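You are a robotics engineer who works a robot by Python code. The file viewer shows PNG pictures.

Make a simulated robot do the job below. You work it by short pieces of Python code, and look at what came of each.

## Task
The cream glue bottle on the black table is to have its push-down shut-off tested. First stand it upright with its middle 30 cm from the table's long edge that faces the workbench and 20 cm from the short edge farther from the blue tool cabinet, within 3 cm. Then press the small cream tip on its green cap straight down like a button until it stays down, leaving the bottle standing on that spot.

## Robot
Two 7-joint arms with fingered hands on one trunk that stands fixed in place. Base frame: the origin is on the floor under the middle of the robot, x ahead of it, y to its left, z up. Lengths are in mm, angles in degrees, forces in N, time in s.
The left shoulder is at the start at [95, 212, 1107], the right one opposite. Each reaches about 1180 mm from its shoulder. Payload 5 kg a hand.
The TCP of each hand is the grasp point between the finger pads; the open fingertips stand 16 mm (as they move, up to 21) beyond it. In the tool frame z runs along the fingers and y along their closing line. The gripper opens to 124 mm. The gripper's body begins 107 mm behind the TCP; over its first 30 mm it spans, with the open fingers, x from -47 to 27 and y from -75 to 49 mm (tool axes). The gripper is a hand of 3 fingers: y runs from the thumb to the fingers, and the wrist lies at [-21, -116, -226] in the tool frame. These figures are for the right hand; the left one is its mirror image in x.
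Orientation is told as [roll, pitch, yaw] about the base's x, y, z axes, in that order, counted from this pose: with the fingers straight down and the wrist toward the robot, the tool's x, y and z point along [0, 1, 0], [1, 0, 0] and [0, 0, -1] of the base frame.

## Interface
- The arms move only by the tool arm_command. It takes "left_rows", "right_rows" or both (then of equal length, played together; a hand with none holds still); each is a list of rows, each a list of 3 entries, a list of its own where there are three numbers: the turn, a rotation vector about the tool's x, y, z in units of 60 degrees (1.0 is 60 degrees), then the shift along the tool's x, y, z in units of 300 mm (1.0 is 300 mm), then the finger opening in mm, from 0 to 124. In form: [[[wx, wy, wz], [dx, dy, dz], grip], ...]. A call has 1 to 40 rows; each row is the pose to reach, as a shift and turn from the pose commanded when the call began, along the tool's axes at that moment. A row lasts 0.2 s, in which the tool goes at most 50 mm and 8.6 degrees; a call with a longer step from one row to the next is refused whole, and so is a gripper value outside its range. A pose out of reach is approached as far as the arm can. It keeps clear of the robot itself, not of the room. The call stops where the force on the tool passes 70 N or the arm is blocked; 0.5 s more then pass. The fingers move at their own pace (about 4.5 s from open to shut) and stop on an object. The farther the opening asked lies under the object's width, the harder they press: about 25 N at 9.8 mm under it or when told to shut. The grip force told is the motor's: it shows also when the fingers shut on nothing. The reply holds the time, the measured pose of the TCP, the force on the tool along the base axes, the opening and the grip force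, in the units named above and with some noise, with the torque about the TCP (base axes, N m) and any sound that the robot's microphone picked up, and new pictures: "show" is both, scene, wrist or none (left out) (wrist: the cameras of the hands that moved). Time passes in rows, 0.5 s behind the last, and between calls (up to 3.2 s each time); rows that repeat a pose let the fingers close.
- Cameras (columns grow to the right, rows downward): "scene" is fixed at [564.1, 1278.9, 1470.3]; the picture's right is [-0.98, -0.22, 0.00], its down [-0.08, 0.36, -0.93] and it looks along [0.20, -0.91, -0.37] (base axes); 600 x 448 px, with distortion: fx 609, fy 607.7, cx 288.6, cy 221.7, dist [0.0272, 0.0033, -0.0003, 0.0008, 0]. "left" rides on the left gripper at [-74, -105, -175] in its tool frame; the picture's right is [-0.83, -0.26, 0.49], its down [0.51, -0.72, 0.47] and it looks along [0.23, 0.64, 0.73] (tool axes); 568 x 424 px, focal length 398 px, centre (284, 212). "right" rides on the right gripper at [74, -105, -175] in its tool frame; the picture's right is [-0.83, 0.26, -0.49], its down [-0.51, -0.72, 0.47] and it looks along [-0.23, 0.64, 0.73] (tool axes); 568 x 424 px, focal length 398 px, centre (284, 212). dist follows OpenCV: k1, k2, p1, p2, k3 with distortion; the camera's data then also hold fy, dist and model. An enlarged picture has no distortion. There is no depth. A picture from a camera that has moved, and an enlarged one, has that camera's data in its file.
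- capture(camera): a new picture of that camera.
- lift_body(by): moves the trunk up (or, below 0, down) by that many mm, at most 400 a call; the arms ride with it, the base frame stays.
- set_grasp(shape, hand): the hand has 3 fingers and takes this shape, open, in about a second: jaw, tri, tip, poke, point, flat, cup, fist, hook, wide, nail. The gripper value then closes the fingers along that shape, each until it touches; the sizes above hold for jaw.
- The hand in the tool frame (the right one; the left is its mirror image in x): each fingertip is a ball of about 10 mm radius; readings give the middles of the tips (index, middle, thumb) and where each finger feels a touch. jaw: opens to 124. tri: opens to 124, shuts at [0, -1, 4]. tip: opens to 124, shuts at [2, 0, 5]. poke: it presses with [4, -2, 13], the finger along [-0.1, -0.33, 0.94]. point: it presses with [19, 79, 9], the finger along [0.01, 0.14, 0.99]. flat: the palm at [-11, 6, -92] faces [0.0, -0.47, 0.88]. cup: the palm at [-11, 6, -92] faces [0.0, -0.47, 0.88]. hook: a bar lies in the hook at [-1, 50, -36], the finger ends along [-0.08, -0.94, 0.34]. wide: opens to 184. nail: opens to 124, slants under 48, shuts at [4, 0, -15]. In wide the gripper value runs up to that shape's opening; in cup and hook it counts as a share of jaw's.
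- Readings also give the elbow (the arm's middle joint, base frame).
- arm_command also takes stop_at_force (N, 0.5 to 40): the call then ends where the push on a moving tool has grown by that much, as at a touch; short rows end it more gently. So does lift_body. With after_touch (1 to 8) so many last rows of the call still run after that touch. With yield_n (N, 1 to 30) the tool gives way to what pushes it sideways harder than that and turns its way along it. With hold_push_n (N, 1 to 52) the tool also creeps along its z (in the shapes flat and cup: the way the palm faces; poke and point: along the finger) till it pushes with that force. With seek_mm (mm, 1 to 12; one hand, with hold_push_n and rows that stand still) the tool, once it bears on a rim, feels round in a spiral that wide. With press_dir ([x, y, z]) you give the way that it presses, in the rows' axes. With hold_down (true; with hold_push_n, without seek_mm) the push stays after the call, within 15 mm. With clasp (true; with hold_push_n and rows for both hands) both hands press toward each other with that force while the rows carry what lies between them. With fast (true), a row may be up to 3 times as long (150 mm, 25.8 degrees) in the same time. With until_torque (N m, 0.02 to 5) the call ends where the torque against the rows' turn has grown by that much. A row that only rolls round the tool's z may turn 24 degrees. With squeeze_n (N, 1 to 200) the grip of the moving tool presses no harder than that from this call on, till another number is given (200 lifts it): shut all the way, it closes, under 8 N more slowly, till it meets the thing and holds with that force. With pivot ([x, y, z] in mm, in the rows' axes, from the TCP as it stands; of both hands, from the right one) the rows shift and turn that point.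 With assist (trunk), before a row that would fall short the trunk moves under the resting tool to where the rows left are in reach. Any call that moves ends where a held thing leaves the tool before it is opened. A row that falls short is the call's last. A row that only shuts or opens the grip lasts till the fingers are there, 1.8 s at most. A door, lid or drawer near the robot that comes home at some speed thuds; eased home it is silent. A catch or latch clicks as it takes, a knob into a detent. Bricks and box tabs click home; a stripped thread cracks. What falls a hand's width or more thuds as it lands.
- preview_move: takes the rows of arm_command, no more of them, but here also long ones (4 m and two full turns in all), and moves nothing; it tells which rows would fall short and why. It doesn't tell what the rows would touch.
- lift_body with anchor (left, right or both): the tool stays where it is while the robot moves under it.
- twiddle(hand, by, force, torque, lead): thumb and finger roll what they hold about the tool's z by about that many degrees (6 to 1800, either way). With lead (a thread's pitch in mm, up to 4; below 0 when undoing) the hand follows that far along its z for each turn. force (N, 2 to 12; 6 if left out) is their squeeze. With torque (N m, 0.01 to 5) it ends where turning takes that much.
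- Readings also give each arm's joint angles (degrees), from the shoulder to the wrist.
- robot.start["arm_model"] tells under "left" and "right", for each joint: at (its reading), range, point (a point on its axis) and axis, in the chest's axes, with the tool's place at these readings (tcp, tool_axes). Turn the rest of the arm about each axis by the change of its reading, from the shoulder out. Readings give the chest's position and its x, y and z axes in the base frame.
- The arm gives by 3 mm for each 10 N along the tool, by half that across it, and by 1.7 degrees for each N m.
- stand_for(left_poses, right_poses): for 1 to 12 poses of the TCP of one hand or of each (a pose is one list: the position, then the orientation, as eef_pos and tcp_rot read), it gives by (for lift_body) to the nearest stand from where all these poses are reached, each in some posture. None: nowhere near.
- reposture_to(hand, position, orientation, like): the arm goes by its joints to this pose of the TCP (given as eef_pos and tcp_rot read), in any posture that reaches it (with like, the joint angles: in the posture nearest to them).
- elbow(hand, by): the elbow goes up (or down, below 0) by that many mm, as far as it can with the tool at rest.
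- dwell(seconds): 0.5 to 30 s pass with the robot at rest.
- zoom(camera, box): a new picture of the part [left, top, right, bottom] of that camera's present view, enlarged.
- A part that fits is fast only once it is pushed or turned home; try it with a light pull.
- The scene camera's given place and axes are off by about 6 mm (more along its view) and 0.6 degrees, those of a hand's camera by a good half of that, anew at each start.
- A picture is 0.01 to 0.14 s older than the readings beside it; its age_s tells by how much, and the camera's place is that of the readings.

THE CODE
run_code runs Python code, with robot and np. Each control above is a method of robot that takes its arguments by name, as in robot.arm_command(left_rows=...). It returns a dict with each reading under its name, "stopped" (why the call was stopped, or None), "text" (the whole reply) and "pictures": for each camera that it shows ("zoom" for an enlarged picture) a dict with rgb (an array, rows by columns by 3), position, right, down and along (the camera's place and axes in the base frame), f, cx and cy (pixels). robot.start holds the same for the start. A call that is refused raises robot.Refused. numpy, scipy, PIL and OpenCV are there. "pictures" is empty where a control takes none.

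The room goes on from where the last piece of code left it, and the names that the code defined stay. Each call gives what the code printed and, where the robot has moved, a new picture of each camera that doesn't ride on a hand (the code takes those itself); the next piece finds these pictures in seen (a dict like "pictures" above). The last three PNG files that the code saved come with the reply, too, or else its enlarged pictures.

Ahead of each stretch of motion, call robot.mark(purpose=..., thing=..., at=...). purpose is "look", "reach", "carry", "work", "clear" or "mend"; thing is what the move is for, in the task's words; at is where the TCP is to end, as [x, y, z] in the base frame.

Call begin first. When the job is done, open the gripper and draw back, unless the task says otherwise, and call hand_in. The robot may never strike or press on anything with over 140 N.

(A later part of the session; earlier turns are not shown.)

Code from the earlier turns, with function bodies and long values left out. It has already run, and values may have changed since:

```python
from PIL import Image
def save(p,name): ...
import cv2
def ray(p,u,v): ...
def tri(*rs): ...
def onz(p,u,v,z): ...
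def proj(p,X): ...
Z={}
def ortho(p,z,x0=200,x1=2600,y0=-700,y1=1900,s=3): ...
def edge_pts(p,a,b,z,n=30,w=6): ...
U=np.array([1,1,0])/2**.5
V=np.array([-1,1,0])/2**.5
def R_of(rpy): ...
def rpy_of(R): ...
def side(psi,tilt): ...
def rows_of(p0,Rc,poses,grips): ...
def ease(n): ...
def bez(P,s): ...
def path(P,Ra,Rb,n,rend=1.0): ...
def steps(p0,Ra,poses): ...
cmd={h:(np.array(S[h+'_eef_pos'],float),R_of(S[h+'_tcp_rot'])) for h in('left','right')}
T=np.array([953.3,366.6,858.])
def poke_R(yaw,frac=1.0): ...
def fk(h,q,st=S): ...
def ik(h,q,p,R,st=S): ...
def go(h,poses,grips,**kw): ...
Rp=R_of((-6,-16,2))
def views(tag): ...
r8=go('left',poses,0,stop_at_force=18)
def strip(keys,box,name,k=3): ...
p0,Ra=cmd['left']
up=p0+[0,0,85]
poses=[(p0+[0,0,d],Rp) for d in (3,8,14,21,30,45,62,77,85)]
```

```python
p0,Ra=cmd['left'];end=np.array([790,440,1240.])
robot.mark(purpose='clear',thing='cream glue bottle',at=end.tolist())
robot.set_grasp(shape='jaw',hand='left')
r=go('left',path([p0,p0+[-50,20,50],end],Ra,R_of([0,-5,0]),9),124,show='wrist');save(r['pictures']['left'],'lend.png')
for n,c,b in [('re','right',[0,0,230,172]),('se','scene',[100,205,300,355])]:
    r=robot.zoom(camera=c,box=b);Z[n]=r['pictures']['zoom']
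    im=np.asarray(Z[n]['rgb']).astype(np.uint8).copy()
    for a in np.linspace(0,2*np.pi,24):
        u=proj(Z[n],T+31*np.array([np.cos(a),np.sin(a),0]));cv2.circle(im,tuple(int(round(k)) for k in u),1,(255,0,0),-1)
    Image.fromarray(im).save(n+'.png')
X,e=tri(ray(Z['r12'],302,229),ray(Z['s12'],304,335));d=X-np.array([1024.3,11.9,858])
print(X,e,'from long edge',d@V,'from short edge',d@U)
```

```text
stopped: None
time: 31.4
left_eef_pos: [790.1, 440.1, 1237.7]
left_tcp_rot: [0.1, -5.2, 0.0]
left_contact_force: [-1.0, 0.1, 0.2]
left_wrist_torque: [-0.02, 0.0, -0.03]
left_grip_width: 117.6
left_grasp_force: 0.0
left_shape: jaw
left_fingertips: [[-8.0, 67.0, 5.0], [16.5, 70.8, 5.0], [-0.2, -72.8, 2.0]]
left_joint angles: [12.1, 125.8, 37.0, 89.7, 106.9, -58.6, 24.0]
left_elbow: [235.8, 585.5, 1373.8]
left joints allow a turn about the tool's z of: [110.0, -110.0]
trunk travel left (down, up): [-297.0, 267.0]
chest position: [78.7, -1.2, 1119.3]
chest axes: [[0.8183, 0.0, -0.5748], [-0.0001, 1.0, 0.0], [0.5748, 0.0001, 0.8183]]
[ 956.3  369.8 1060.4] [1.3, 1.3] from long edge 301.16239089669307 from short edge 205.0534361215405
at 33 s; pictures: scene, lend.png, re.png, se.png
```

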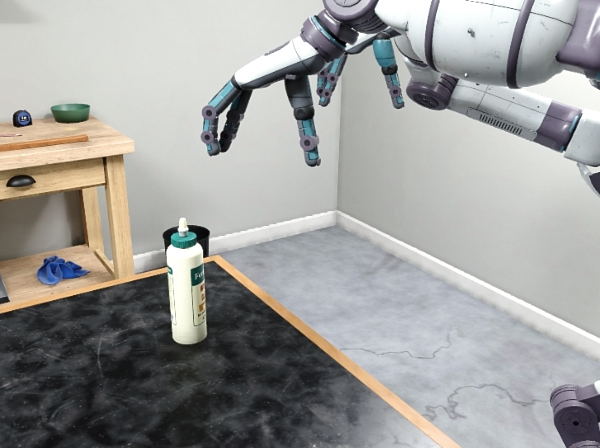

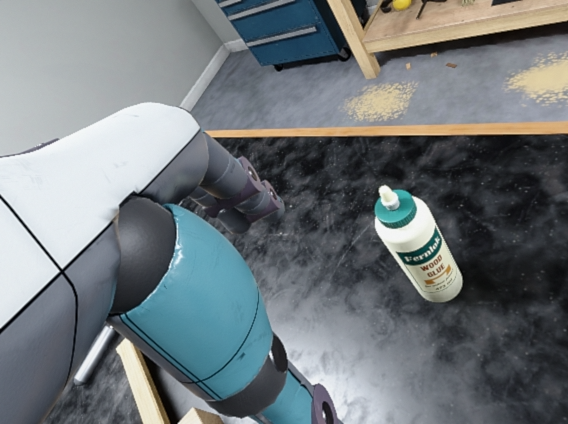

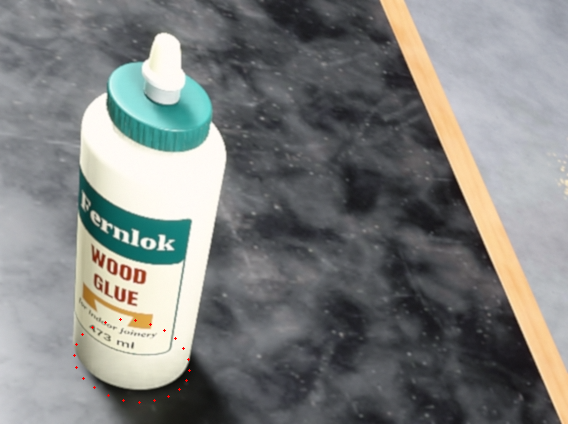

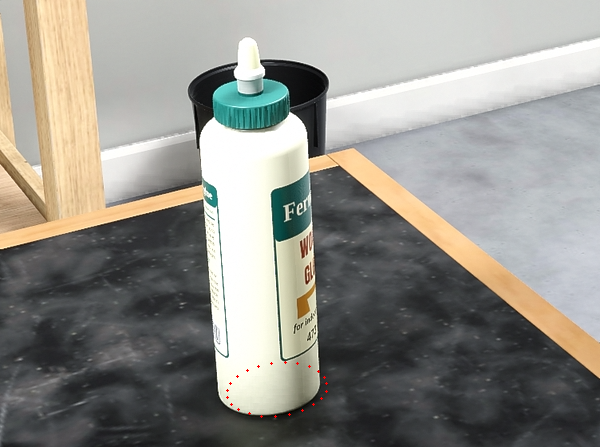

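Request:
hand_in()

```text
Handed in.
```

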